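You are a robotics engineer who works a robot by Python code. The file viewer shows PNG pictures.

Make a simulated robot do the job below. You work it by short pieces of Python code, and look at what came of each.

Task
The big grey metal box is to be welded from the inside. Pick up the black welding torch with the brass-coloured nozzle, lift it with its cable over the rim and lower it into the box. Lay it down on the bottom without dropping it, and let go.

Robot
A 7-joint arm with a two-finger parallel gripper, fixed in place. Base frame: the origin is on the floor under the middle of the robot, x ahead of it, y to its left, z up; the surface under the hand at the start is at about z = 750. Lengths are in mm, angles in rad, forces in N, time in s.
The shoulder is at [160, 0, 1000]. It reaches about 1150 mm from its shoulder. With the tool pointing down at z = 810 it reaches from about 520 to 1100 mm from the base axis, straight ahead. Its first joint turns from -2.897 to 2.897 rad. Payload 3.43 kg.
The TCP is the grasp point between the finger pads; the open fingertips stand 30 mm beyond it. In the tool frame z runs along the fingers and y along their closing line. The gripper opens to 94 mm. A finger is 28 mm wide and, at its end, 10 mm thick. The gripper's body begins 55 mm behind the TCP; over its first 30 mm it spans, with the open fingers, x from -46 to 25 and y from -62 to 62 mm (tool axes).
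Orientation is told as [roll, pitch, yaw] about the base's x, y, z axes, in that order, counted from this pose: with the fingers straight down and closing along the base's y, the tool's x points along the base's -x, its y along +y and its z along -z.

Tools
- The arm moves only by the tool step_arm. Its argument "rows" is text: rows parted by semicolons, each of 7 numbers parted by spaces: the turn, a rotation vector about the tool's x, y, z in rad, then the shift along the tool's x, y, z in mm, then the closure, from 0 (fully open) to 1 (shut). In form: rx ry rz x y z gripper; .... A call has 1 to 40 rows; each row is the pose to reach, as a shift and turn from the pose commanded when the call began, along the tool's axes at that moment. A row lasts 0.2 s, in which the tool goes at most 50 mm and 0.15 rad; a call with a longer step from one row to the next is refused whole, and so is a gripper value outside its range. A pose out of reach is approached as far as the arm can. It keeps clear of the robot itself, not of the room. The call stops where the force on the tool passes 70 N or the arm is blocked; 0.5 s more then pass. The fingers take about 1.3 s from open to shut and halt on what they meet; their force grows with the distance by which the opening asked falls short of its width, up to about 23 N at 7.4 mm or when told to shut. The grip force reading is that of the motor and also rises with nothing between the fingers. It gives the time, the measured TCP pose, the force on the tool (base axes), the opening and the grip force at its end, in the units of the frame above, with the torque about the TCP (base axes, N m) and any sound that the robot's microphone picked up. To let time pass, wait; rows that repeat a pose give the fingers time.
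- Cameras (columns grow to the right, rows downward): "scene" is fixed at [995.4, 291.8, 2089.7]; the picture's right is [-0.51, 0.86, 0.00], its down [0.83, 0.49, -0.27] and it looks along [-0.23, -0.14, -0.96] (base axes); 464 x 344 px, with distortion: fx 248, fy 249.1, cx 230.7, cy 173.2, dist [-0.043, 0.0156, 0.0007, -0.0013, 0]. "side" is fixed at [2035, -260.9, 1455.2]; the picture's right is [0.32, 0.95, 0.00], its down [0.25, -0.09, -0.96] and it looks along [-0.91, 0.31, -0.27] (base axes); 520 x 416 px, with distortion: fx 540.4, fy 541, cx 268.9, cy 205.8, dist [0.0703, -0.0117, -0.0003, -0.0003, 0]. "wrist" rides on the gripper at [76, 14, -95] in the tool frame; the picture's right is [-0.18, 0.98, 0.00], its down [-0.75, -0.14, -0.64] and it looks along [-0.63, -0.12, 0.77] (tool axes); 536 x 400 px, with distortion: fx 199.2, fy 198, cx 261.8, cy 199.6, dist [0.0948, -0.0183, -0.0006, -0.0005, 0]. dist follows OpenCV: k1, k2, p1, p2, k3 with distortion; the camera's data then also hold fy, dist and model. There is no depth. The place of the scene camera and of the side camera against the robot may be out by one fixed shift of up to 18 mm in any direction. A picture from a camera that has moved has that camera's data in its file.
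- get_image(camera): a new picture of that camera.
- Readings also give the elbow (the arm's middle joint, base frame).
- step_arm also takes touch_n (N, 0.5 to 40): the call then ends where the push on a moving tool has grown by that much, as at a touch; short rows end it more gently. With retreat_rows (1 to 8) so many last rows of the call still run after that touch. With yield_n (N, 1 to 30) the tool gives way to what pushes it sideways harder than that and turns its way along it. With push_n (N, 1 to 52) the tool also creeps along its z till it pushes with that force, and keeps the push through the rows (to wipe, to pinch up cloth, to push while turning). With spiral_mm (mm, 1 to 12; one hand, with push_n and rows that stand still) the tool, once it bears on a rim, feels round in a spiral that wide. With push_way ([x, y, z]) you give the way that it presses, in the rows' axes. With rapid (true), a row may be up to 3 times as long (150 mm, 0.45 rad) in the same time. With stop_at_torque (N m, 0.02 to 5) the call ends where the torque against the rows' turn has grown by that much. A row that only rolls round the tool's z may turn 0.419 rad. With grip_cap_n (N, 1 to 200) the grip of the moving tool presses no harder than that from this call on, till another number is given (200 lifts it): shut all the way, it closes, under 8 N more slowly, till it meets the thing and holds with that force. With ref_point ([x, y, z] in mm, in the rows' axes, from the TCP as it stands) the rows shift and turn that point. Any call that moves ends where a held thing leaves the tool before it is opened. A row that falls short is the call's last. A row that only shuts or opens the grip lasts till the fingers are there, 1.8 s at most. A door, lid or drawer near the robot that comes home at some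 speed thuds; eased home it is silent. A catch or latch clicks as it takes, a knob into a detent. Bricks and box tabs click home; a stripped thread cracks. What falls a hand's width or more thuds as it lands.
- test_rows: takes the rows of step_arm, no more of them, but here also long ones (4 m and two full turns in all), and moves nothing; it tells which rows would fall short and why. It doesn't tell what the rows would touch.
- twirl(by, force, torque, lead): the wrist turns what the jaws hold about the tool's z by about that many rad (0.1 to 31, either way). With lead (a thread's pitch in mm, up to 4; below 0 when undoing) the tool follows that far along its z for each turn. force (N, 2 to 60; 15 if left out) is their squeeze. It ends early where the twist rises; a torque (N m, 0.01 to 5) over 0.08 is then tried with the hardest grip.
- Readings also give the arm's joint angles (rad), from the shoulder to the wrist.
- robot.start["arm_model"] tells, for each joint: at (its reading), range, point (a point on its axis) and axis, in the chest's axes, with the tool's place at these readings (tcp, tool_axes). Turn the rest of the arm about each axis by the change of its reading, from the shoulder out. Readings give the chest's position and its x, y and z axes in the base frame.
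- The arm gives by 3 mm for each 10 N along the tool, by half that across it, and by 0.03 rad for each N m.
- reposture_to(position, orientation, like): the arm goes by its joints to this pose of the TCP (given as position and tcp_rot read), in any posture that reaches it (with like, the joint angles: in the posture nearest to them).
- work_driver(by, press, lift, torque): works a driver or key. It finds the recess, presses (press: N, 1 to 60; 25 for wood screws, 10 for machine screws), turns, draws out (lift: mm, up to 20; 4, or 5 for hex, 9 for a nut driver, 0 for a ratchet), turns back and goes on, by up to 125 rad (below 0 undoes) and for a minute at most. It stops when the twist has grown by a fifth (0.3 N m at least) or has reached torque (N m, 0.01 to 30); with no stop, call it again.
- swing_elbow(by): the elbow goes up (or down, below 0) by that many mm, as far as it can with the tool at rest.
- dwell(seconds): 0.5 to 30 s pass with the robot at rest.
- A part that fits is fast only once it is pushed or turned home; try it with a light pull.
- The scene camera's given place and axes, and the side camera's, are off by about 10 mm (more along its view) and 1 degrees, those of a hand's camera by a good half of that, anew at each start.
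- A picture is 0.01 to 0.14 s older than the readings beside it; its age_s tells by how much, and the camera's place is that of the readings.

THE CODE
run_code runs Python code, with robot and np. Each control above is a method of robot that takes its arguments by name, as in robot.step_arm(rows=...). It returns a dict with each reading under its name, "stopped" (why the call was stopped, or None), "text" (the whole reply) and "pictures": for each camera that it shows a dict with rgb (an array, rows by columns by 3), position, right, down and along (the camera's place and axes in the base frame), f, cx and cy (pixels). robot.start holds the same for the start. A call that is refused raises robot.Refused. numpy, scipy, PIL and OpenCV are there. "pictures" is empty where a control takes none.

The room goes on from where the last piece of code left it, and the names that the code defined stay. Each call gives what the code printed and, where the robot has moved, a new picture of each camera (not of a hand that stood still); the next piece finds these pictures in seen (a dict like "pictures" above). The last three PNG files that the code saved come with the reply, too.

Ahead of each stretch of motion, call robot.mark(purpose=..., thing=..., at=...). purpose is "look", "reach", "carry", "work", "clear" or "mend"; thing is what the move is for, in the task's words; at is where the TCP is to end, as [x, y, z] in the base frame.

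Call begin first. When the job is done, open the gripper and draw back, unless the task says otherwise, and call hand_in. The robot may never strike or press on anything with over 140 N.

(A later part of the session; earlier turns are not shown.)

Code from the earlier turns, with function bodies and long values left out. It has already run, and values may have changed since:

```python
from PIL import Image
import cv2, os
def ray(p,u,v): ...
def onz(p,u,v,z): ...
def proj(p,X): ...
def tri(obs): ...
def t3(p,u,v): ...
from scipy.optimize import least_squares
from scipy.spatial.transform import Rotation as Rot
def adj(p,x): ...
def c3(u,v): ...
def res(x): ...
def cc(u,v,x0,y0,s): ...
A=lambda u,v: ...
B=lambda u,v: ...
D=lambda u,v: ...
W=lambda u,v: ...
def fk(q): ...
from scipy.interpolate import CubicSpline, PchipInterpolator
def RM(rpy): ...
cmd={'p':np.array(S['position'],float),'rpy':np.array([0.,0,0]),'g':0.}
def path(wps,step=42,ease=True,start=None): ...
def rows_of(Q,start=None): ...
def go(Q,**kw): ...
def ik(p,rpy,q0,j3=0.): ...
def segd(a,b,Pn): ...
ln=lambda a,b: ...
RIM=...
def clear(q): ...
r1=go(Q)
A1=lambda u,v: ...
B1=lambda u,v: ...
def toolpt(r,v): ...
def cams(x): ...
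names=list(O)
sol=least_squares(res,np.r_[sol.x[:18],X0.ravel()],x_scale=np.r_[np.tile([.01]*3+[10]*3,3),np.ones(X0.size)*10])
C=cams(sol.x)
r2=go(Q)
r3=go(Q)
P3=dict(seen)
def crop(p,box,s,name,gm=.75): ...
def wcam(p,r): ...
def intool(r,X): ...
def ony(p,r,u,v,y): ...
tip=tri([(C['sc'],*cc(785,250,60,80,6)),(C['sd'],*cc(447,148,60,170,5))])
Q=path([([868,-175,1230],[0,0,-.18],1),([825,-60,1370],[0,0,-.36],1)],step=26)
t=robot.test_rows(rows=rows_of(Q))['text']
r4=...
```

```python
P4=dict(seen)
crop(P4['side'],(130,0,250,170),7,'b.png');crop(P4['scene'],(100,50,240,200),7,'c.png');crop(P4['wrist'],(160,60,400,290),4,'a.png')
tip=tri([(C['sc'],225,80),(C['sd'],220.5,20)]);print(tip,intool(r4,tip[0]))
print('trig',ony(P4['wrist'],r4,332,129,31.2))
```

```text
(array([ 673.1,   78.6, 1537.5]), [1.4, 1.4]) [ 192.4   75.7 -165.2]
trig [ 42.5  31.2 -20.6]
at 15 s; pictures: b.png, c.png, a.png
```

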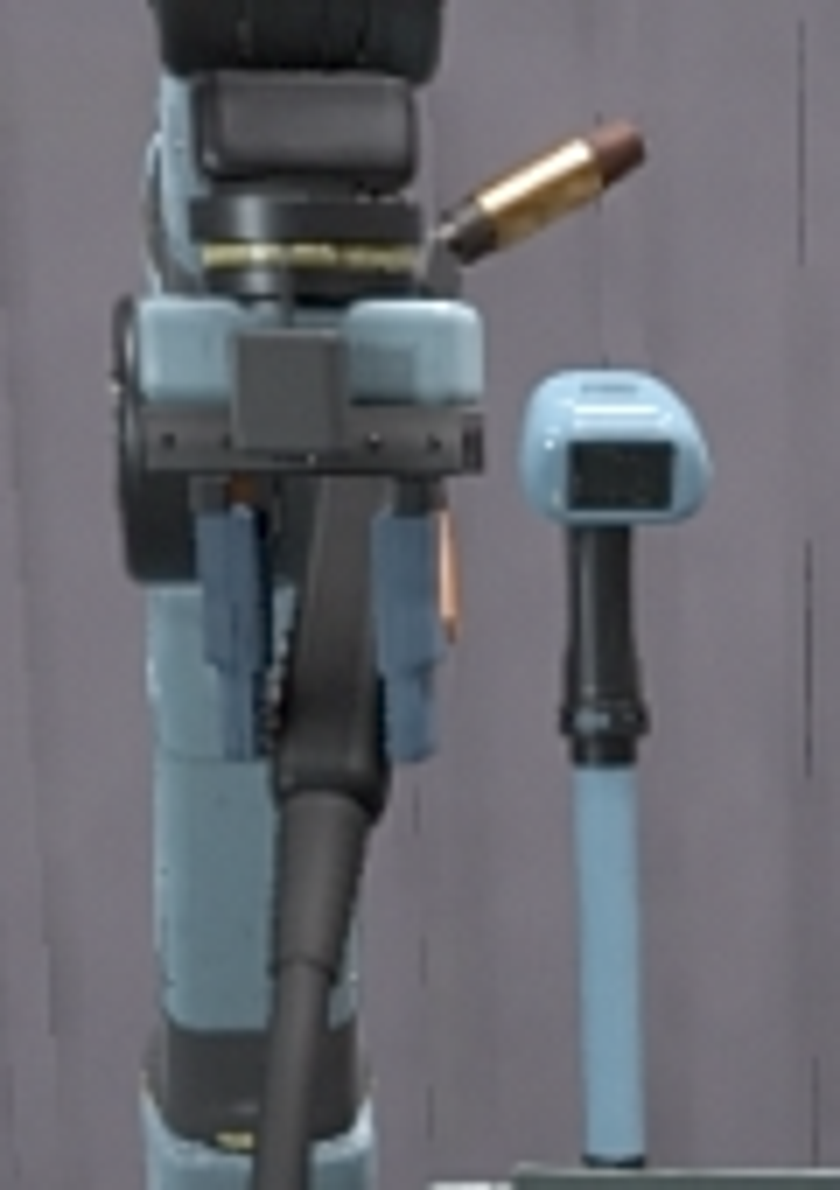

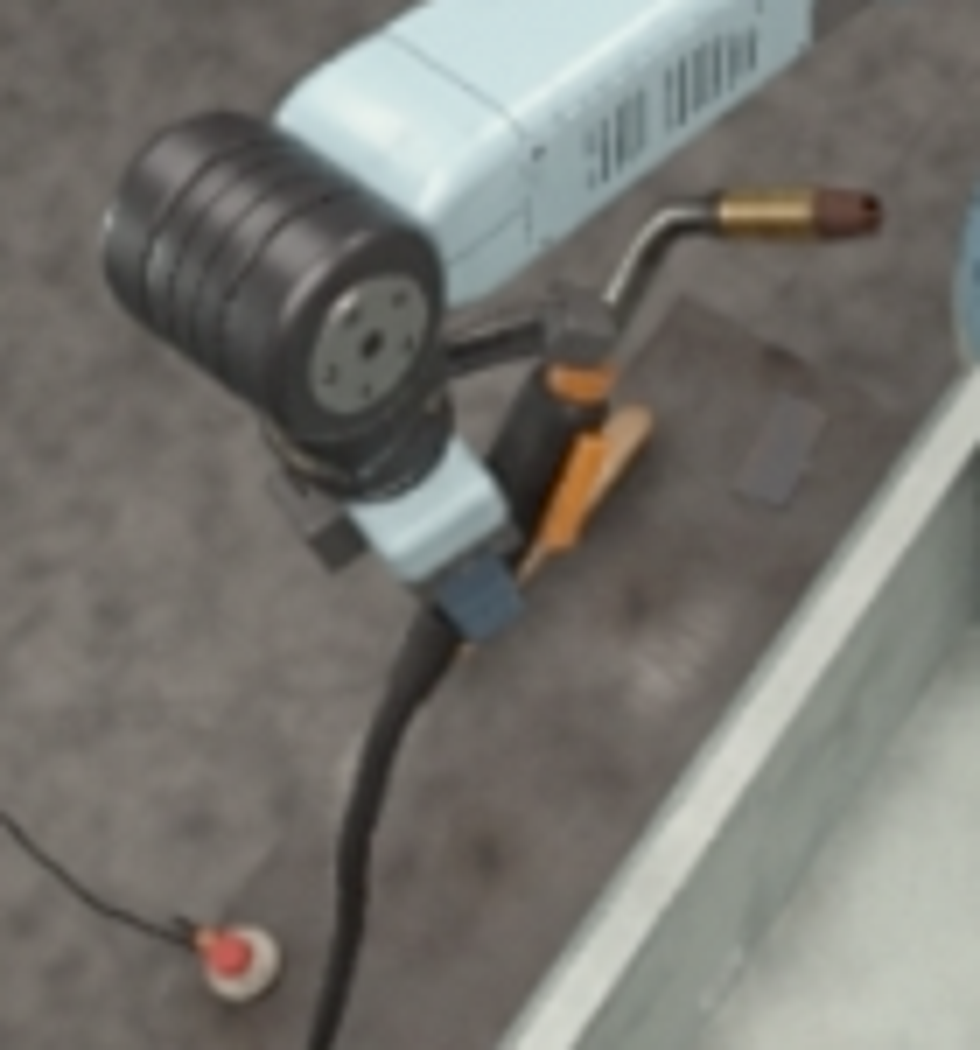

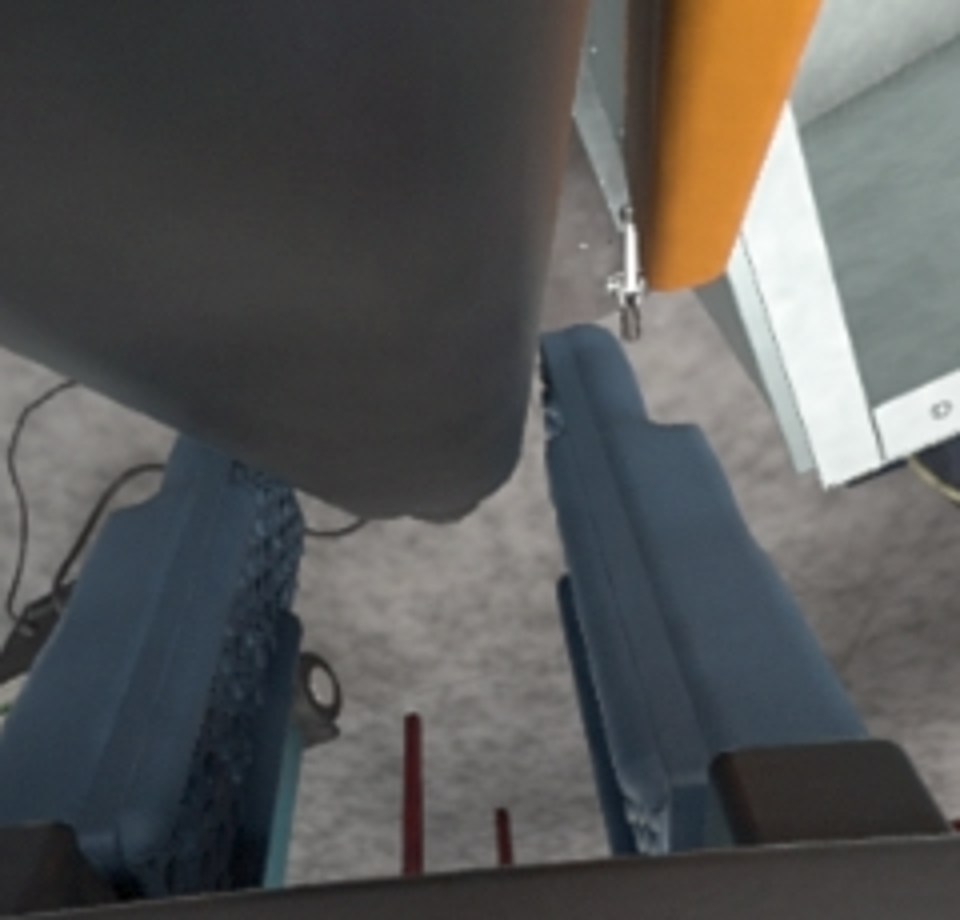

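```python
robot.mark(purpose='carry',thing='black welding torch with its cable, over the rim',at=[765,255,1230])
Q=path([([790,110,1385],[0,0,-.58],1),([765,238,1345],[0,0,-.7],1),([765,255,1230],[0,0,-.7],1)],step=24)
t=robot.test_rows(rows=rows_of(Q))['text'];print(len(Q),t)
if 'every row' in t: r5=go(Q)
```

```text
21 every row is in reach
t: 19.6
position: [763.1, 253.7, 1231.3]
tcp_rot: [-0.004, -0.012, -0.711]
wrist_force: [1.7, -3.8, -5.7]
ft_torque: [-0.38, -0.23, -0.29]
grip_width: 35.9
grasp_force: 23.1
joint angles: [-0.408, 0.346, -0.007, 1.356, -0.01, 1.438, 1.112]
elbow: [351.7, 82.9, 1454.9]
joints allow a turn about the tool's z of: [2.094, -4.363]
chest position: [160.9, -0.1, 997.9]
chest axes: [[1.0, 0.0, -0.0009], [0.0, 1.0, 0.0], [0.0009, 0.0, 1.0]]
at 20 s; pictures: scene, wrist, side
```

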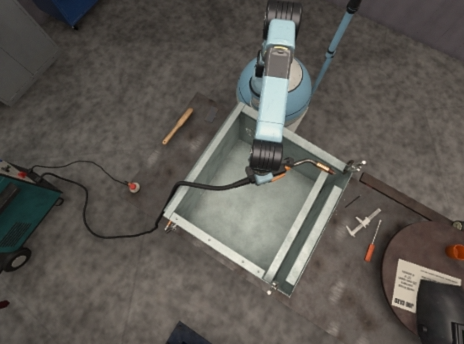

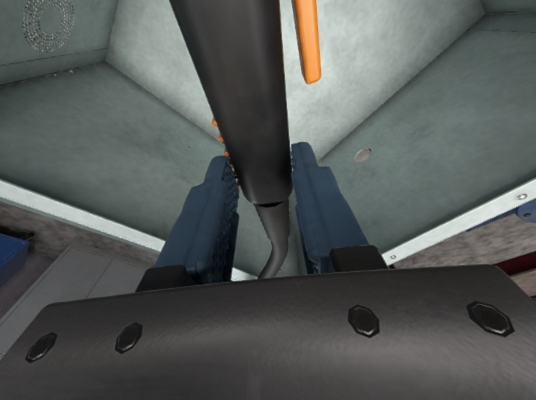

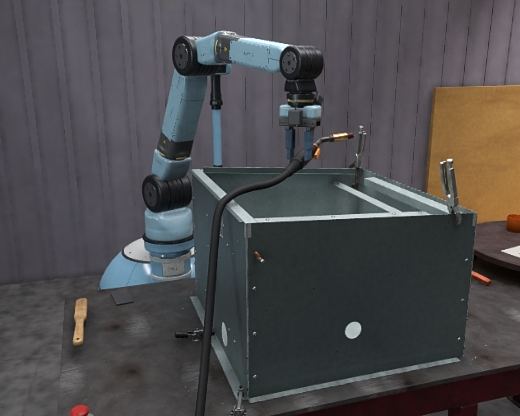

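```python
P5=dict(seen)
crop(P5['side'],(255,100,375,200),11,'b.png');crop(P5['scene'],(150,120,360,250),7,'c.png');crop(P5['wrist'],(150,0,390,290),4,'a.png')
tip=tri([(C['sc'],335,173),(C['sd'],353.5,136.5)]);print(tip,intool(r5,tip[0]))
print('trig',ony(P5['wrist'],r5,313.5,80,31.2))
```

```text
(array([ 610.2,  489.1, 1231.3]), [0.6, 0.6]) [269.5  78.6  -3.5]
trig [49.1 31.2 13.5]
at 20 s; pictures: b.png, c.png, a.png
```

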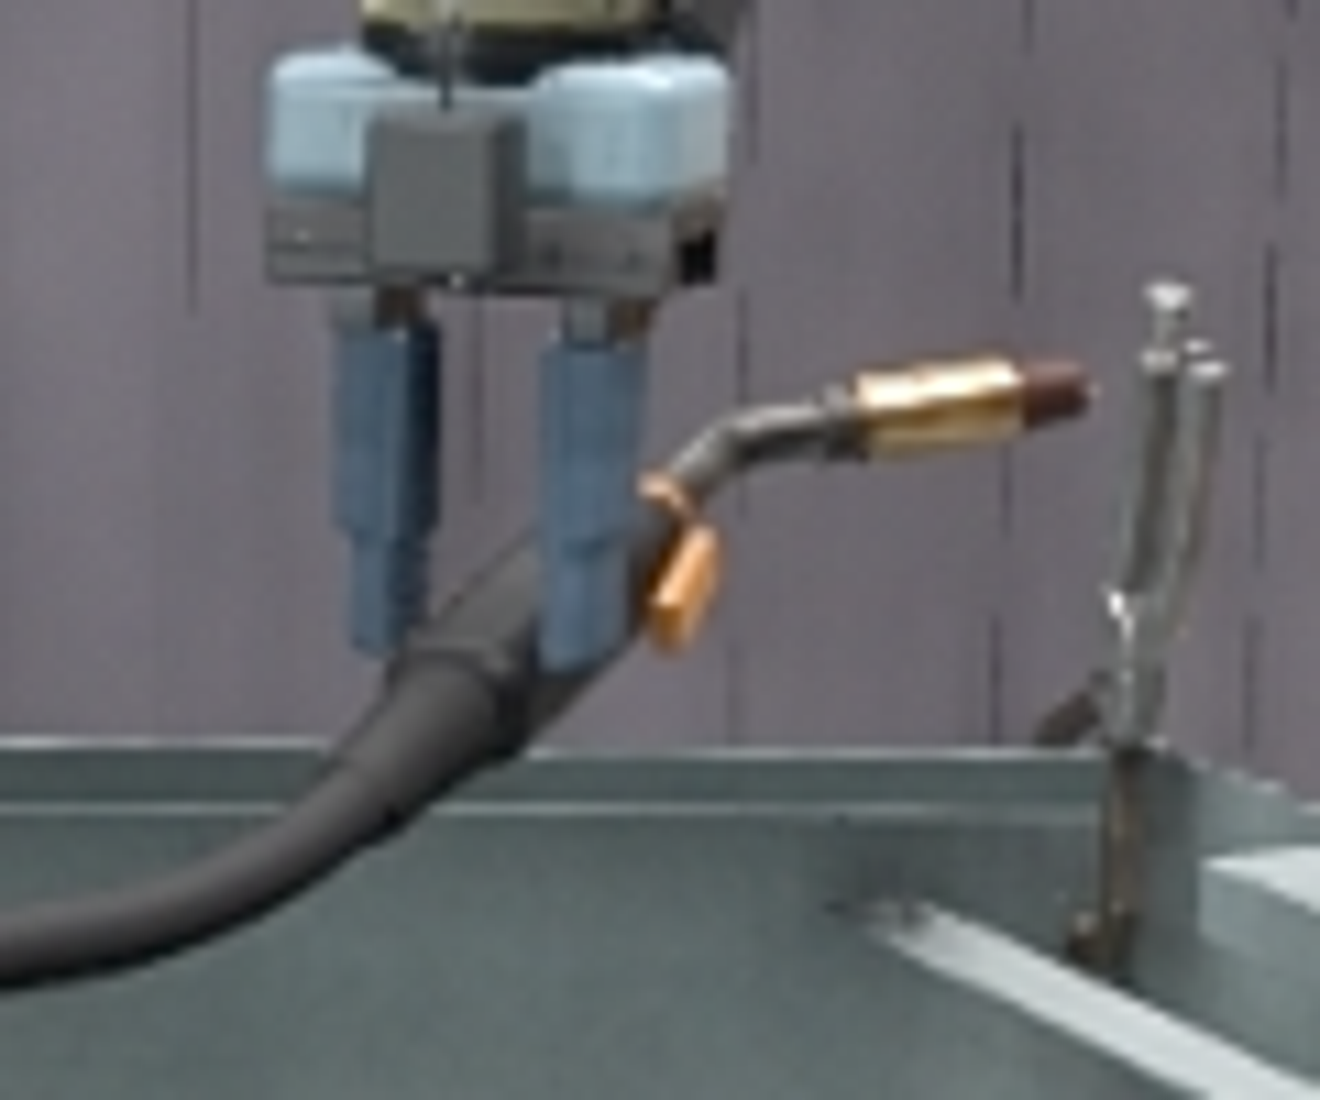

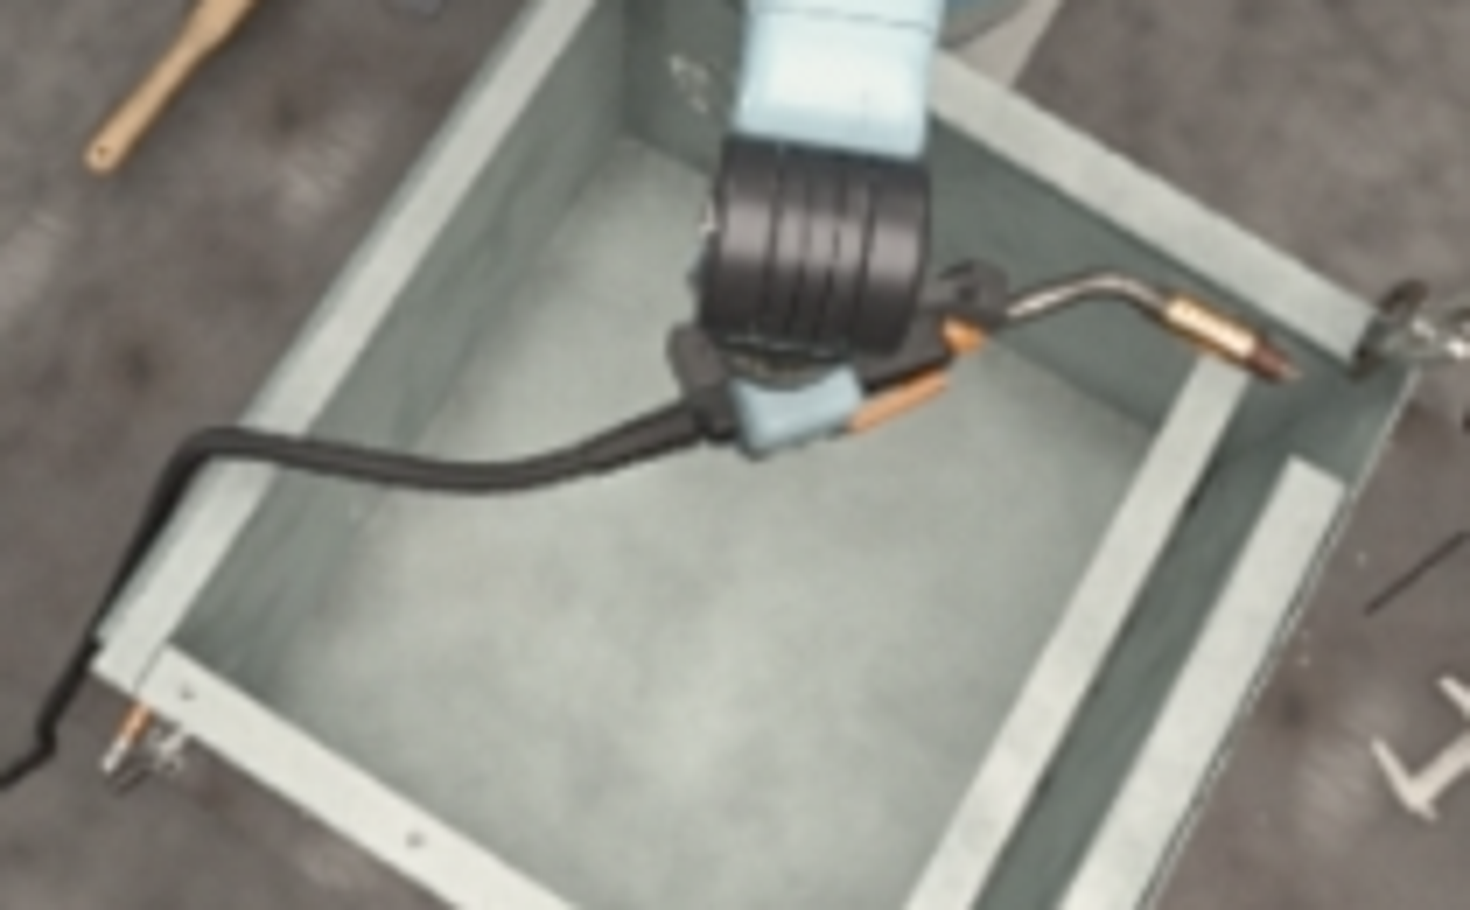

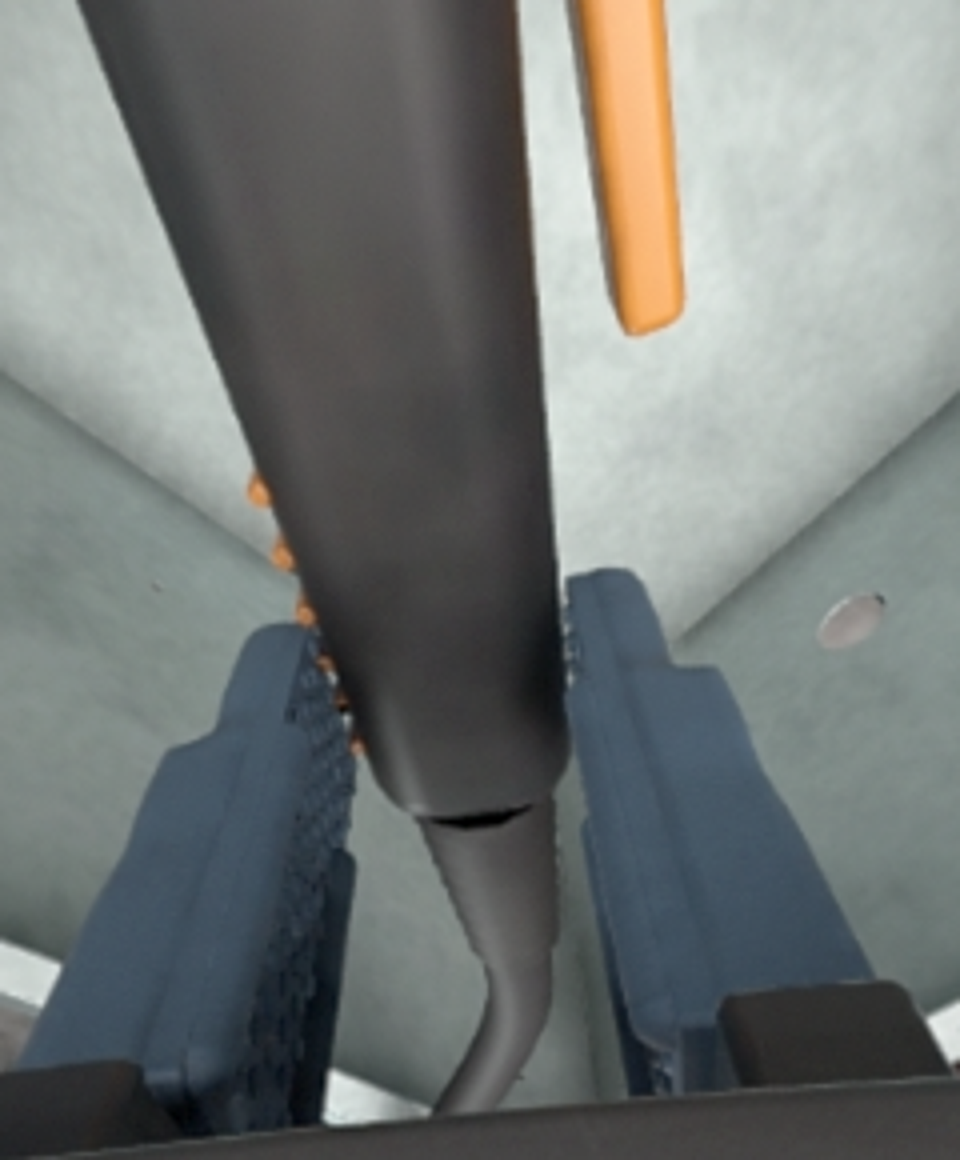

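```python
ribs1=[(389,532),(404,590),(417,645),(429,694),(441,743),(452,786)]
XS=dict(zip(names,sol.x[18:].reshape(-1,3)))
Mdl={'rib%d'%i:intool(r2,onz(C['w1'],*A1(*uv),766)) for i,uv in enumerate(ribs1)}
for k in['trig end','hend top','sleeve end','nozzle tip','collar']: Mdl[k]=intool(r2,XS[k])
for k,v in Mdl.items(): print(k,v)
A5=lambda u,v:cc(u,v,150,0,4);B5=lambda u,v:cc(u,v,255,100,11);C5=lambda u,v:cc(u,v,150,120,7)
w5=wcam(P5['wrist'],r5)
obs=[('rib%d'%i,w5,A5(*uv)) for i,uv in enumerate([(260,490),(284,553),(305,610),(324,662),(342,703),(357,745)])]
obs+=[('trig end',w5,A5(655,324)),('hend top',w5,A5(480,816)),('sleeve end',w5,A5(520,960)),('nozzle tip',C['sd'],B5(1090,390)),('nozzle tip',C['sc'],C5(1292,374)),('collar',C['sd'],B5(665,490)),('collar',C['sc'],C5(962,333)),('trig end',C['sd'],B5(662,607))]
def fitpose(r,obs,x0=np.zeros(6)):
    def f(x):
        R=Rot.from_rotvec(x[:3]).as_matrix()
        return np.concatenate([proj(c,toolpt(r,R@(Mdl[k]-[0,0,17])+[0,0,17]+x[3:]))[0]-uv for k,c,uv in obs])
    s=least_squares(f,x0,x_scale=[.01]*3+[1]*3,loss='soft_l1');print('rot',np.degrees(s.x[:3]),'shift',s.x[3:],'res',s.fun.round(1));return s.x
x5=fitpose(r5,obs)
for r in(r2,r3,r4,r5):
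    R=RM(r['tcp_rot']);print(R.T@r['wrist_force'],R.T@r['ft_torque'])
print(RM(r1['tcp_rot']).T@r1['ft_torque'])
ims=[robot.get_image(camera='wrist')['pictures']['wrist']['rgb'].astype(float) for i in range(4)]
crop({'rgb':np.mean(ims,0)},(195,105,325,235),9,'a.png',.6)
ims=[robot.get_image(camera='side')['pictures']['side']['rgb'].astype(float) for i in range(4)]
crop({'rgb':np.mean(ims,0)},(180,100,380,416),4,'b.png',.6)
```

```text
rib0 [ 30.7 -20.2  14.9]
rib1 [ 21.1 -20.   14.9]
rib2 [ 11.2 -20.1  14.9]
rib3 [  1.7 -20.1  14.8]
rib4 [ -8.6 -20.1  14.8]
rib5 [-18.2 -20.   14.8]
trig end [41.  31.1 12.1]
hend top [-32.6  -0.3   4.3]
sleeve end [-97.8   0.8   5.9]
nozzle tip [253.6  75.3  20.7]
collar [110.6   0.7  10.8]
rot [ 3.68  11.644  0.417] shift [ 7.927  1.304 15.41 ] res [-0.7  0.5 -0.1  0.4 -0.   0.3 -0.2 -0.9 -0.3  0.1 -0.2 -1.1  1.4  0.   0.4 -0.6  0.   0.6 -0.4 -0.2 -1.5  0.7 -1.7  0.4 -0.2 -0.2  1.4  0.7]
[-1.357 -0.699  0.499] [-0.018  0.031 -0.07 ]
[-3.246 -0.32   9.698] [ 0.033 -0.093  0.01 ]
[-3.229 -0.579 10.599] [ 0.067 -0.078  0.01 ]
[-3.699 -1.747  5.752] [ 0.141 -0.421  0.29 ]
[ 0.031  0.018 -0.02 ]
at 20 s; pictures: a.png, b.png
```

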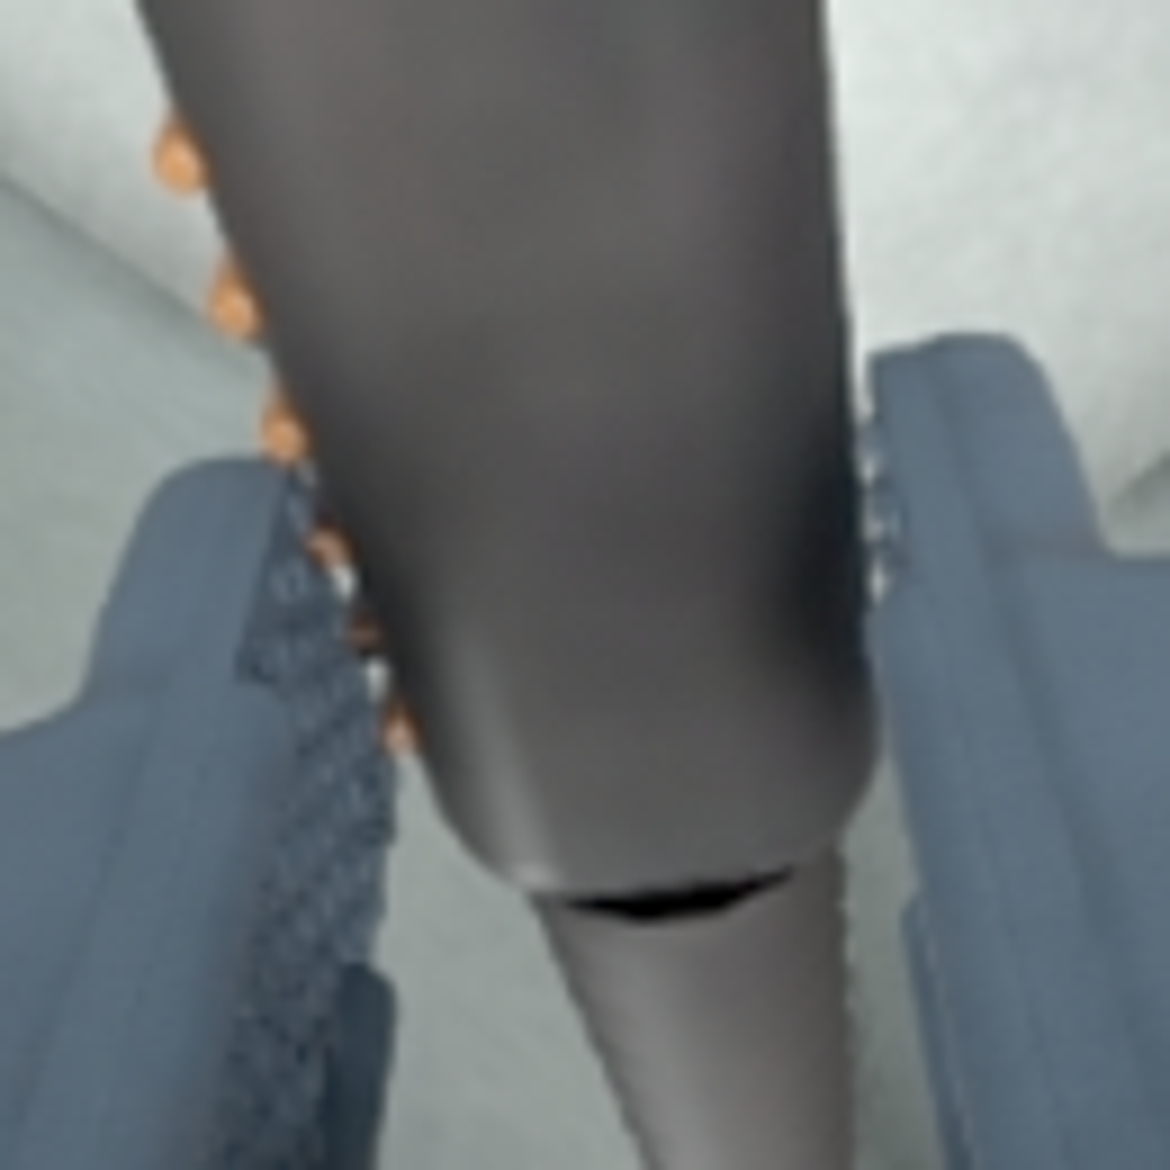

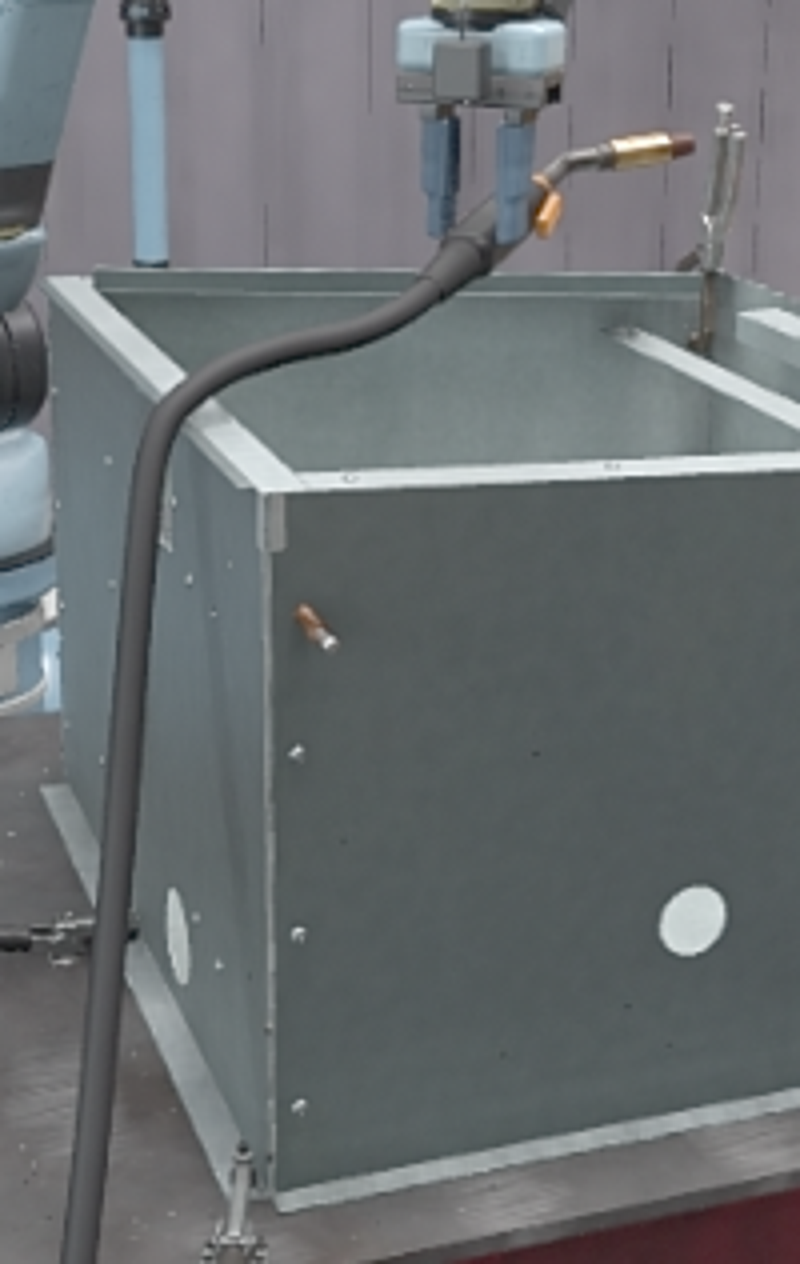

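```python
from scipy.optimize import minimize
print('crossing',onz(C['sc'],*C5(245,440),1153))
GP=np.array([0,0,27.])
xt=x5.copy()
def tp(v): return Rot.from_rotvec(xt[:3]).as_matrix()@(np.array(v,float)-[0,0,17])+[0,0,17]+xt[3:]
N=30;l=.025
def rod(p,R,Fe=3.,EI=.02,w=3.5,xc=.88,u0=None,mg=4.4,com=66):
    s=(p+R@tp([-98,0.8,16]))/1e3;t0=R@(tp([-1,0,17])-tp([0,0,17]))
    E=np.array([1.125,-.10,.74])+3*np.array([.245,-.125,-.40])
    def parts(u):
        U=u.reshape(N,3);n=np.linalg.norm(U,axis=1,keepdims=True);T=U/n
        P=s+l*np.cumsum(T,0);G=np.zeros((N,3));e=w*l*P[:,2].sum();G[:,2]+=w*l
        d=P[-1]-E;e+=Fe*np.linalg.norm(d);G[-1]+=Fe*d/np.linalg.norm(d)
        for a in(0,.25,.5,.75):
            Pm=P[1:]*(1-a)+P[:-1]*a
            q=np.c_[Pm[:,0],np.clip(Pm[:,1],.033,.047),np.minimum(Pm[:,2],1.133)];dd=Pm-q;dn=np.linalg.norm(dd,axis=1)+1e-9
            pen=np.maximum(0,.02-dn);e+=.5*1500*(pen**2).sum();g=-(1500*pen/dn)[:,None]*dd
            G[1:]+=g*(1-a);G[:-1]+=g*a
        i=int(np.argmax(P[:,1]<.035));i=max(i,1);dy=P[i-1,1]-P[i,1];a=(P[i-1,1]-.035)/dy;dx=P[i,0]-P[i-1,0];x=P[i-1,0]+a*dx;k=300*(x-xc)
        e+=150*(x-xc)**2;G[i-1,0]+=k*(1-a);G[i,0]+=k*a;G[i-1,1]+=k*dx*(1-a)/dy;G[i,1]+=k*dx*a/dy
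        D=np.diff(np.vstack([t0,T]),axis=0);kk=np.full((N,1),EI/l);kk[0]*=2
        e+=.5*(kk*D**2).sum();gT=l*np.cumsum(G[::-1],0)[::-1]+kk*D;gT[:-1]-=(kk*D)[1:]
        gU=(gT-(gT*T).sum(1,keepdims=True)*T)/n
        return e,gU.ravel(),P,-G.sum(0),kk[0]*np.cross(t0,T[0])
    if u0 is None:
        pts=np.array([s,s+t0*.04,[xc,.06,1.175],[xc+.02,-.01,1.15],[1.125,-.1,.74],[1.37,-.22,.34]]);sl=np.r_[0,np.cumsum(np.linalg.norm(np.diff(pts,axis=0),axis=1))]
        u0=(np.diff(PchipInterpolator(sl,pts)(np.arange(N+1)*l),axis=0)/l).ravel()
    o=minimize(lambda u:parts(u)[:2],u0,jac=True,method='L-BFGS-B',options=dict(maxiter=3000,ftol=1e-14,gtol=1e-6))
    _,_,P,F,Mb=parts(o.x)
    g=(p+R@GP)/1e3;c=(p+R@tp([com,6,16]))/1e3;Wt=np.array([0,0,-mg])
    M=np.cross(s-g,F)+Mb+np.cross(c-g,Wt)
    return R.T@(F+Wt),R.T@M,P*1e3
def load(r):
    R=RM(r['tcp_rot']);F=R.T@r['wrist_force'];M=R.T@np.array(r['ft_torque'])-[.03,.02,-.01]
    return F,M-np.cross(GP/1e3,F)
p5=np.array(r5['position']);R5=RM(r5['tcp_rot'])
print('measured',load(r5))
im1=cv2.resize(P5['side']['rgb'],None,fx=3,fy=3);im2=cv2.resize(P5['scene']['rgb'],None,fx=3,fy=3)
for EI,col in((.01,(255,0,0)),(.02,(0,255,0)),(.03,(0,0,255))):
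  for Fe in(2,3,4):
    F,M,P=rod(p5,R5,Fe,EI,xc=.9);print(EI,Fe,F,M)
    if Fe==3:
        for im,c in((im1,C['sd']),(im2,C['sc'])):
            for uv in proj(c,P): cv2.circle(im,tuple(int(a) for a in(uv+.5)*3),2,col,-1)
Image.fromarray(im1[330:1100,540:1150]).save('a.png');Image.fromarray(im2[400:750,420:1050]).resize((1260,700)).save('b.png')
```

```text
crossing [ 909.078   28.238 1153.   ]
measured (array([-3.699, -1.747,  5.752]), array([ 0.064, -0.341,  0.3  ]))
0.01 2 [-2.755 -2.238  4.468] [ 0.115 -0.408  0.318]
0.01 3 [-3.622 -2.724  4.626] [ 0.129 -0.414  0.37 ]
0.01 4 [-4.491 -3.189  4.783] [ 0.142 -0.42   0.418]
0.02 2 [-2.432 -2.684  3.885] [ 0.143 -0.486  0.437]
0.02 3 [-3.34  -3.224  4.044] [ 0.158 -0.492  0.497]
0.02 4 [-4.237 -3.726  4.198] [ 0.172 -0.498  0.551]
0.03 2 [-2.168 -3.09   3.398] [ 0.168 -0.552  0.546]
0.03 3 [-3.087 -3.659  3.543] [ 0.184 -0.56   0.61 ]
0.03 4 [-4.003 -4.186  3.688] [ 0.199 -0.568  0.669]
at 20 s; pictures: a.png, b.png
```

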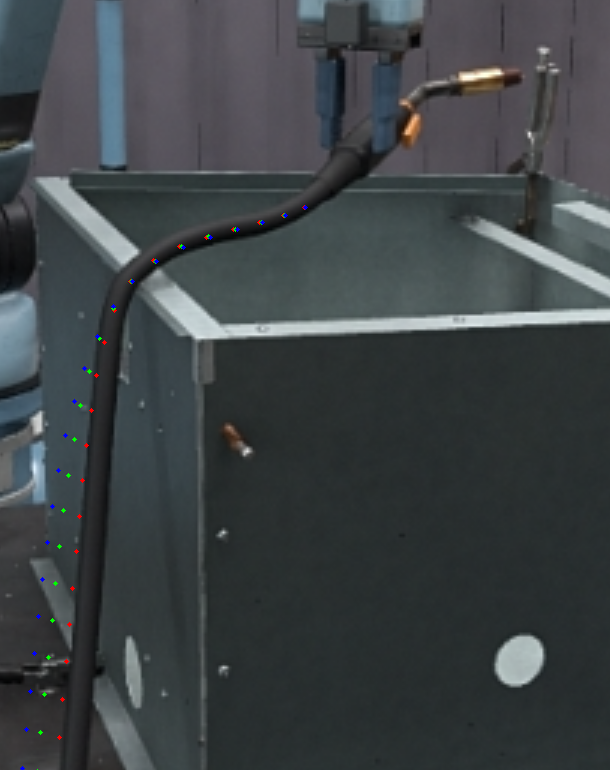

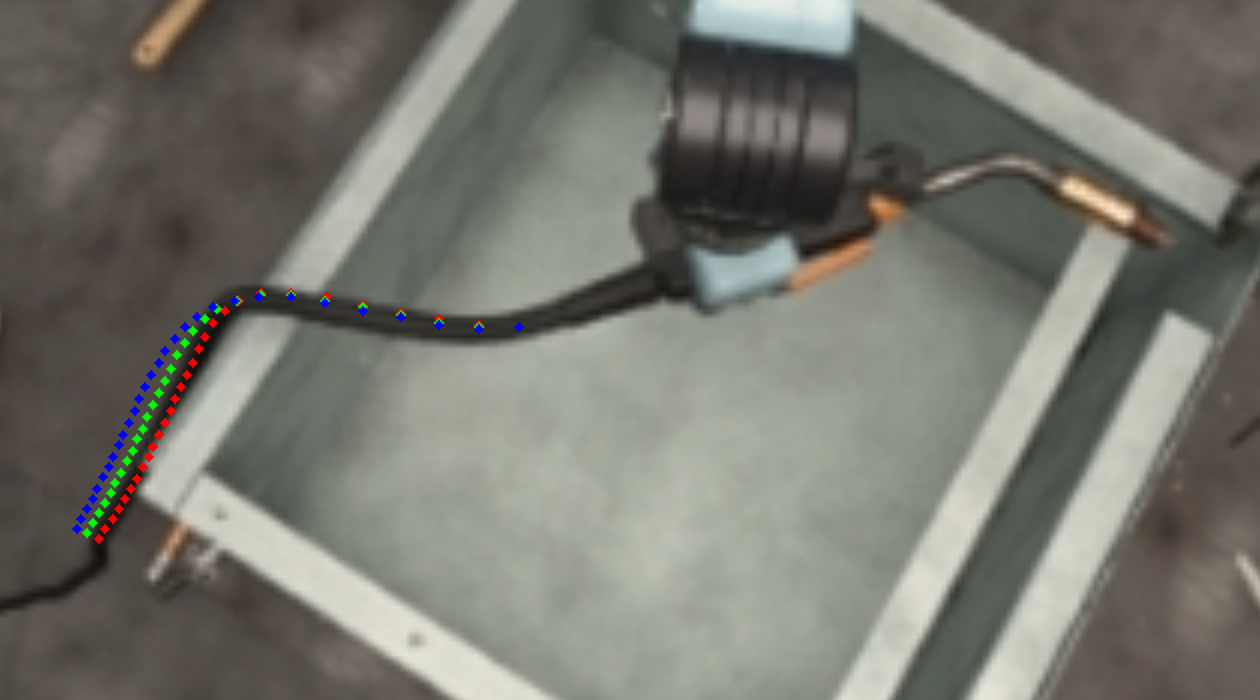

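```python
PAR=dict(EI=.007,xc=.905,mg=5.3,com=47)
print(rod(p5,R5,2.9,**PAR)[:2],'grip point',p5+R5@GP)
BAR=np.vstack([ln([490,468,1075],[1056,468,1077]),ln([490,498,1075],[1056,498,1077])])
ALL=np.vstack([RIM,BAR])
def geo(g,rpy,q0):
    R=RM(rpy);p=np.array(g)-R@GP;q=ik(p,rpy,q0);t,_,J=fk(q)
    tip=p+R@tp(Mdl['nozzle tip']);bend=p+R@tp([195,2,17])
    return q,dict(tip=tip.round(),tipd=round(segd(bend,tip,ALL)),wrist=J[5].round(),wd=round(segd(J[5],J[6],ALL)),arm=clear(q)[0])
q=np.array(r5['joint angles'])
for g in([763,254,1204],[770,230,1190],[778,210,1150],[780,200,1100],[780,200,1050],[780,200,1000],[780,200,960]):
    for Fe in(2.2,5):
        x=np.array([-.7,-.95])
        def f(x):
            R=RM([0,x[0],x[1]]);return rod(np.array(g)-R@GP,R,Fe,**PAR)
        for it in range(3):
            m=f(x)[1][1:];Jm=np.array([(f(x+d)[1][1:]-m)/.05 for d in np.eye(2)*.05]).T;x=x-np.clip(np.linalg.solve(Jm,m),-.4,.4)
        F,M,_=f(x);q,G=geo(g,[0,*x],q)
        print(g,Fe,x.round(2),F.round(1),M.round(2),'k',Jm[0,0].round(2),q.round(2),G)
```

```text
(array([-3.798, -2.42 ,  5.748]), array([ 0.121, -0.354,  0.309])) grip point [ 763.275  253.407 1204.302]
[763, 254, 1204] 2.2 [-0.35 -0.99] [-1.2 -0.1  7.9] [0.04 0.   0.  ] k -1.08 [-0.52  0.33 -0.    1.42 -0.36  1.38  1.58] {'tip': array([ 691.,  510., 1151.]), 'tipd': 76, 'wrist': array([ 719.,  321., 1422.]), 'wd': 305, 'arm': [254, 308, 325, 223]}
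[763, 254, 1204] 5 [-0.27 -1.  ] [-4.1 -0.1  8.9] [0.04 0.   0.  ] k -1.57 [-0.5   0.33 -0.    1.41 -0.28  1.39  1.55] {'tip': array([ 692.,  514., 1171.]), 'tipd': 96, 'wrist': array([ 729.,  307., 1427.]), 'wd': 313, 'arm': [252, 311, 329, 222]}
[770, 230, 1190] 2.2 [-0.38 -0.96] [-1.1 -0.1  7.9] [ 0.04 -0.   -0.  ] k -1.21 [-0.49  0.31 -0.    1.48 -0.38  1.32  1.55] {'tip': array([ 691.,  483., 1130.]), 'tipd': 57, 'wrist': array([ 721.,  300., 1406.]), 'wd': 296, 'arm': [256, 299, 315, 196]}
[770, 230, 1190] 5 [-0.3  -0.97] [-3.9 -0.1  8.8] [ 0.04 -0.    0.  ] k -1.7 [-0.47  0.32 -0.    1.46 -0.31  1.33  1.51] {'tip': array([ 692.,  487., 1149.]), 'tipd': 74, 'wrist': array([ 731.,  287., 1411.]), 'wd': 295, 'arm': [254, 302, 319, 195]}
[778, 210, 1150] 2.2 [-0.52 -0.94] [-0.5 -0.2  7.4] [0.04 0.   0.  ] k -1.6 [-0.51  0.32 -0.    1.6  -0.55  1.21  1.64] {'tip': array([ 700.,  452., 1055.]), 'tipd': 26, 'wrist': array([ 710.,  303., 1351.]), 'wd': 258, 'arm': [255, 263, 274, 167]}
[778, 210, 1150] 5 [-0.46 -0.95] [-3.2 -0.1  8.4] [0.04 0.   0.  ] k -1.94 [-0.49  0.32 -0.    1.58 -0.49  1.22  1.6 ] {'tip': array([ 700.,  457., 1070.]), 'tipd': 12, 'wrist': array([ 718.,  294., 1358.]), 'wd': 262, 'arm': [254, 268, 281, 166]}
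[780, 200, 1100] 2.2 [-0.75 -0.91] [ 0.7 -0.2  6.3] [ 0.04 -0.   -0.  ] k -1.48 [-0.56  0.35  0.    1.75 -0.85  1.13  1.89] {'tip': array([713., 417., 951.]), 'tipd': 133, 'wrist': array([ 683.,  326., 1269.]), 'wd': 202, 'arm': [250, 197, 203, 159]}
[780, 200, 1100] 5 [-0.69 -0.93] [-2.  -0.2  7.4] [ 0.04 -0.   -0.  ] k -1.75 [-0.54  0.35 -0.    1.73 -0.78  1.13  1.84] {'tip': array([711., 425., 965.]), 'tipd': 117, 'wrist': array([ 691.,  318., 1279.]), 'wd': 211, 'arm': [250, 207, 214, 158]}
[780, 200, 1050] 2.2 [-0.94 -0.91] [ 0.7 -0.3  5.5] [0.03 0.   0.  ] k -1.69 [-0.6   0.42  0.    1.84 -1.08  1.14  2.14] {'tip': array([730., 393., 865.]), 'tipd': 219, 'wrist': array([ 665.,  347., 1188.]), 'wd': 148, 'arm': [237, 133, 139, 148]}
[780, 200, 1050] 5 [-0.89 -0.92] [-2.  -0.3  6.6] [0.04 0.   0.  ] k -2.35 [-0.59  0.42  0.    1.83 -1.03  1.13  2.1 ] {'tip': array([728., 400., 873.]), 'tipd': 210, 'wrist': array([ 671.,  344., 1195.]), 'wd': 156, 'arm': [237, 141, 147, 156]}
[780, 200, 1000] 2.2 [-1.12 -0.89] [ 1.4 -0.3  4.3] [ 0.03 -0.   -0.  ] k -1.54 [-0.64  0.53 -0.    1.91 -1.29  1.21  2.37] {'tip': array([750., 363., 785.]), 'tipd': 296, 'wrist': array([ 649.,  362., 1101.]), 'wd': 109, 'arm': [216, 75, 84, 117]}
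[780, 200, 1000] 5 [-1.08 -0.9 ] [-1.4 -0.3  5.4] [ 0.03 -0.   -0.  ] k -2.04 [-0.63  0.52 -0.    1.9  -1.25  1.19  2.35] {'tip': array([747., 371., 791.]), 'tipd': 288, 'wrist': array([ 653.,  360., 1110.]), 'wd': 113, 'arm': [217, 82, 90, 121]}
[780, 200, 960] 2.2 [-1.24 -0.87] [ 2.  -0.3  3.4] [ 0.02 -0.   -0.  ] k -1.29 [-0.66  0.62  0.    1.94 -1.42  1.27  2.53] {'tip': array([764., 342., 729.]), 'tipd': 349, 'wrist': array([ 639.,  368., 1036.]), 'wd': 108, 'arm': [194, 42, 54, 113]}
[780, 200, 960] 5 [-1.19 -0.88] [-0.7 -0.3  4.5] [ 0.03 -0.    0.  ] k -1.74 [-0.65  0.61  0.    1.93 -1.38  1.24  2.5 ] {'tip': array([759., 350., 735.]), 'tipd': 342, 'wrist': array([ 643.,  366., 1045.]), 'wd': 106, 'arm': [197, 48, 60, 112]}
at 20 s; pictures: none, as the robot has not moved
```

```python
def solve_or(g,Fe,x=(-.5,-.85),off=(0,0)):
    x=np.array(x,float)
    def f(x):
        R=RM([0,x[0],x[1]]);F,M,_=rod(np.array(g)-R@GP,R,Fe,**PAR);return np.array([M[1]+.011*F[2],M[2]-.03])+off
    for it in range(3):
        m=f(x);Jm=np.array([(f(x+d)-m)/.06 for d in np.eye(2)*.06]).T;x=x-np.clip(np.linalg.solve(Jm,m),-.4,.4)
    return x
GS=[[752,226,1190],[748,203,1150],[760,196,1095],[780,194,1040],[800,194,990]]
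q=np.array(r5['joint angles']);WP=[];x=(-.3,-.85)
for g in GS:
    x=solve_or(g,2.6,x);q,G=geo(g,[0,*x],q);R=RM([0,*x]);WP.append((g,[0,*x],1))
    print(g,x.round(3),[rod(np.array(g)-R@GP,R,Fe,**PAR)[1][1].round(2) for Fe in(1,2.6,5,8)],q.round(2),G)
def gpath(wps,step=14,ease=True):
    st=dict(p=cmd['p']+RM(cmd['rpy'])@GP,rpy=cmd['rpy'],g=cmd['g'])
    Q=path(wps,step=step,start=st,ease=ease)
    for q in Q: q[:3]-=RM(q[3:6])@GP
    return Q
Q=gpath(WP,14);print(len(Q),robot.test_rows(rows=rows_of(Q))['text'])
for qq in Q[:16]:
    R=RM(qq[3:6]);tip=qq[:3]+R@tp(Mdl['nozzle tip']);print(qq[:6].round(2),*rod(qq[:3],R,2.2,**PAR)[:2],round(segd(qq[:3]+R@tp([195,2,17]),tip,ALL)))
```

```text
[752, 226, 1190] [-0.291 -0.872] [np.float64(-0.14), np.float64(-0.08), np.float64(-0.01), np.float64(0.08)] [-0.47  0.27  0.    1.53 -0.3   1.29  1.42] {'tip': array([ 648.,  474., 1152.]), 'tipd': 77, 'wrist': array([ 709.,  277., 1412.]), 'wd': 289, 'arm': [264, 304, 317, 191]}
[748, 203, 1150] [-0.445 -0.793] [np.float64(-0.14), np.float64(-0.08), np.float64(0.0), np.float64(0.09)] [-0.49  0.23  0.    1.7  -0.48  1.12  1.47] {'tip': array([ 631.,  436., 1073.]), 'tipd': 33, 'wrist': array([ 678.,  274., 1359.]), 'wd': 237, 'arm': [273, 262, 269, 158]}
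[760, 196, 1095] [-0.698 -0.804] [np.float64(-0.12), np.float64(-0.07), np.float64(0.0), np.float64(0.09)] [-0.55  0.29  0.    1.83 -0.82  1.03  1.8 ] {'tip': array([664., 410., 958.]), 'tipd': 130, 'wrist': array([ 657.,  303., 1273.]), 'wd': 181, 'arm': [264, 188, 192, 153]}
[780, 194, 1040] [-0.944 -0.861] [np.float64(-0.1), np.float64(-0.06), np.float64(0.0), np.float64(0.07)] [-0.6   0.42 -0.    1.88 -1.13  1.09  2.16] {'tip': array([723., 383., 854.]), 'tipd': 234, 'wrist': array([ 658.,  337., 1176.]), 'wd': 136, 'arm': [238, 121, 127, 136]}
[800, 194, 990] [-1.159 -0.907] [np.float64(-0.08), np.float64(-0.04), np.float64(0.01), np.float64(0.08)] [-0.62  0.58 -0.    1.87 -1.33  1.23  2.4 ] {'tip': array([778., 351., 769.]), 'tipd': 314, 'wrist': array([ 669.,  362., 1083.]), 'wd': 107, 'arm': [202, 79, 90, 114]}
34 every row is in reach
[ 764.47  254.67 1229.99    0.     -0.01   -0.71] [-3.234 -2.207  5.566] [ 0.115 -0.36   0.286] 142
[ 763.39  253.94 1229.91    0.     -0.02   -0.73] [-3.143 -2.03   5.636] [ 0.109 -0.35   0.263] 141
[ 761.73  252.67 1229.64    0.     -0.04   -0.75] [-2.988 -1.775  5.747] [ 0.101 -0.335  0.23 ] 138
[ 759.73  250.91 1229.03    0.     -0.07   -0.78] [-2.955 -1.552  5.939] [ 0.093 -0.312  0.199] 135
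[ 757.68  248.78 1228.06    0.     -0.1    -0.81] [-3.005 -1.359  6.193] [ 0.087 -0.285  0.171] 132
[ 755.57  246.26 1226.67    0.     -0.14   -0.83] [-2.99  -1.139  6.459] [ 0.079 -0.253  0.14 ] 127
[ 753.44  243.32 1224.79    0.     -0.17   -0.85] [-2.92  -0.916  6.747] [ 0.072 -0.216  0.11 ] 116
[ 751.3   239.97 1222.41    0.     -0.21   -0.86] [-2.797 -0.7    7.051] [ 0.064 -0.175  0.081] 105
[ 749.22  236.28 1219.54    0.     -0.25   -0.87] [-2.635 -0.5    7.354] [ 0.058 -0.131  0.054] 92
[ 747.21  232.33 1216.22    0.     -0.29   -0.87] [-2.201 -0.308  7.465] [ 0.051 -0.1    0.028] 78
[ 745.22  227.41 1210.29    0.     -0.32   -0.86] [-1.752 -0.221  7.413] [ 0.048 -0.086  0.016] 62
[ 743.36  221.89 1201.3     0.     -0.36   -0.84] [-1.328 -0.227  7.126] [ 0.048 -0.101  0.016] 47
[ 741.71  216.72 1191.04    0.     -0.39   -0.82] [-1.284 -0.28   7.045] [ 0.049 -0.105  0.021] 34
[ 740.33  212.53 1179.98    0.     -0.42   -0.8 ] [-1.434 -0.331  7.093] [ 0.05  -0.099  0.026] 30
[ 739.64  210.7  1169.68    0.     -0.46   -0.79] [-1.335 -0.301  7.033] [ 0.048 -0.094  0.021] 36
[ 739.95  209.74 1160.15    0.     -0.5    -0.79] [-1.222 -0.282  6.979] [ 0.047 -0.087  0.017] 49
at 20 s; pictures: scene, wrist, side
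```

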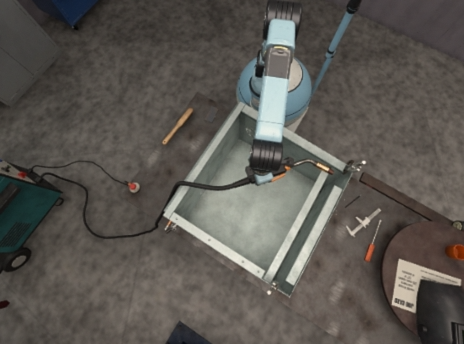

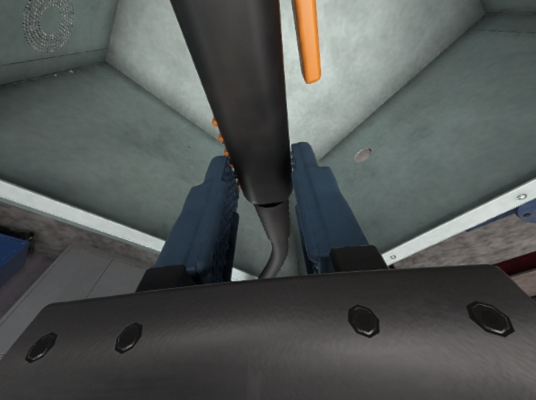

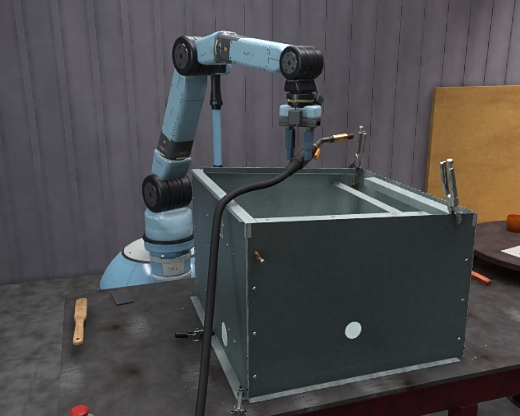

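```python
robot.mark(purpose='carry',thing='black welding torch, lowered into the box',at=[785,213,1003])
r6=go(gpath(WP[:1],15));print(load(r6))
```

```text
t: 22.5
position: [746.1, 232.4, 1216.9]
tcp_rot: [-0.004, -0.291, -0.871]
wrist_force: [2.2, -3.9, -7.5]
ft_torque: [-0.06, -0.01, -0.06]
grip_width: 35.8
grasp_force: 22.9
joint angles: [-0.525, 0.271, -0.07, 1.517, -0.278, 1.299, 1.398]
elbow: [311.2, 83.6, 1469.1]
joints allow a turn about the tool's z of: [1.745, -4.538]
chest position: [161.0, -0.1, 997.9]
chest axes: [[1.0, 0.0, -0.001], [0.0, 1.0, 0.0], [0.001, 0.0, 1.0]]
(array([-2.064, -0.795,  8.45 ]), array([-0.005, -0.016,  0.059]))
at 23 s; pictures: scene, wrist, side
```

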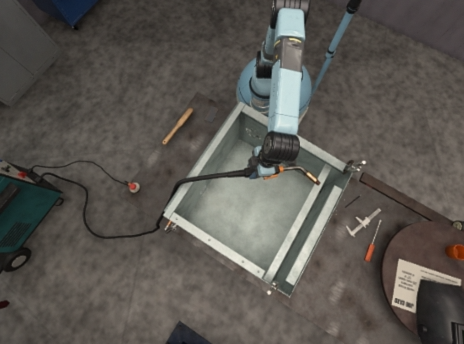

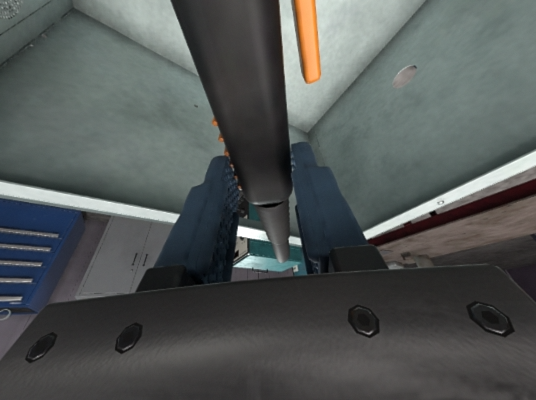

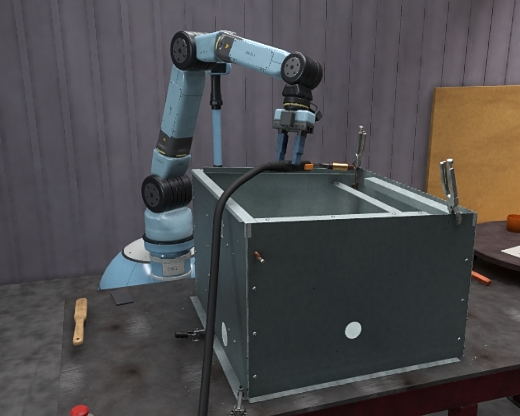

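```python
W2=[(g,[0,r[1]+.03,r[2]],1) for g,r,_ in WP]
r7=go(gpath(W2[1:3],15));print(load(r7),clear(np.array(r7['joint angles'])))
```

```text
t: 25.4
position: [748.2, 207.5, 1118.2]
tcp_rot: [0.0, -0.668, -0.81]
wrist_force: [1.4, -3.4, -6.0]
ft_torque: [0.06, 0.03, -0.13]
grip_width: 35.8
grasp_force: 23.2
joint angles: [-0.653, 0.283, -0.136, 1.817, -0.74, 1.011, 1.733]
elbow: [305.7, 102.1, 1466.6]
joints allow a turn about the tool's z of: [1.396, -4.887]
chest position: [160.8, -0.2, 997.9]
chest axes: [[1.0, 0.0, -0.0008], [0.0, 1.0, 0.0], [0.0008, 0.0, 1.0]]
(array([ 1.025, -1.33 ,  6.834]), array([-0.001,  0.016,  0.124])) ([268, 197, 201, 152], array([ 308.,  104., 1467.]))
at 25 s; pictures: scene, wrist, side
```

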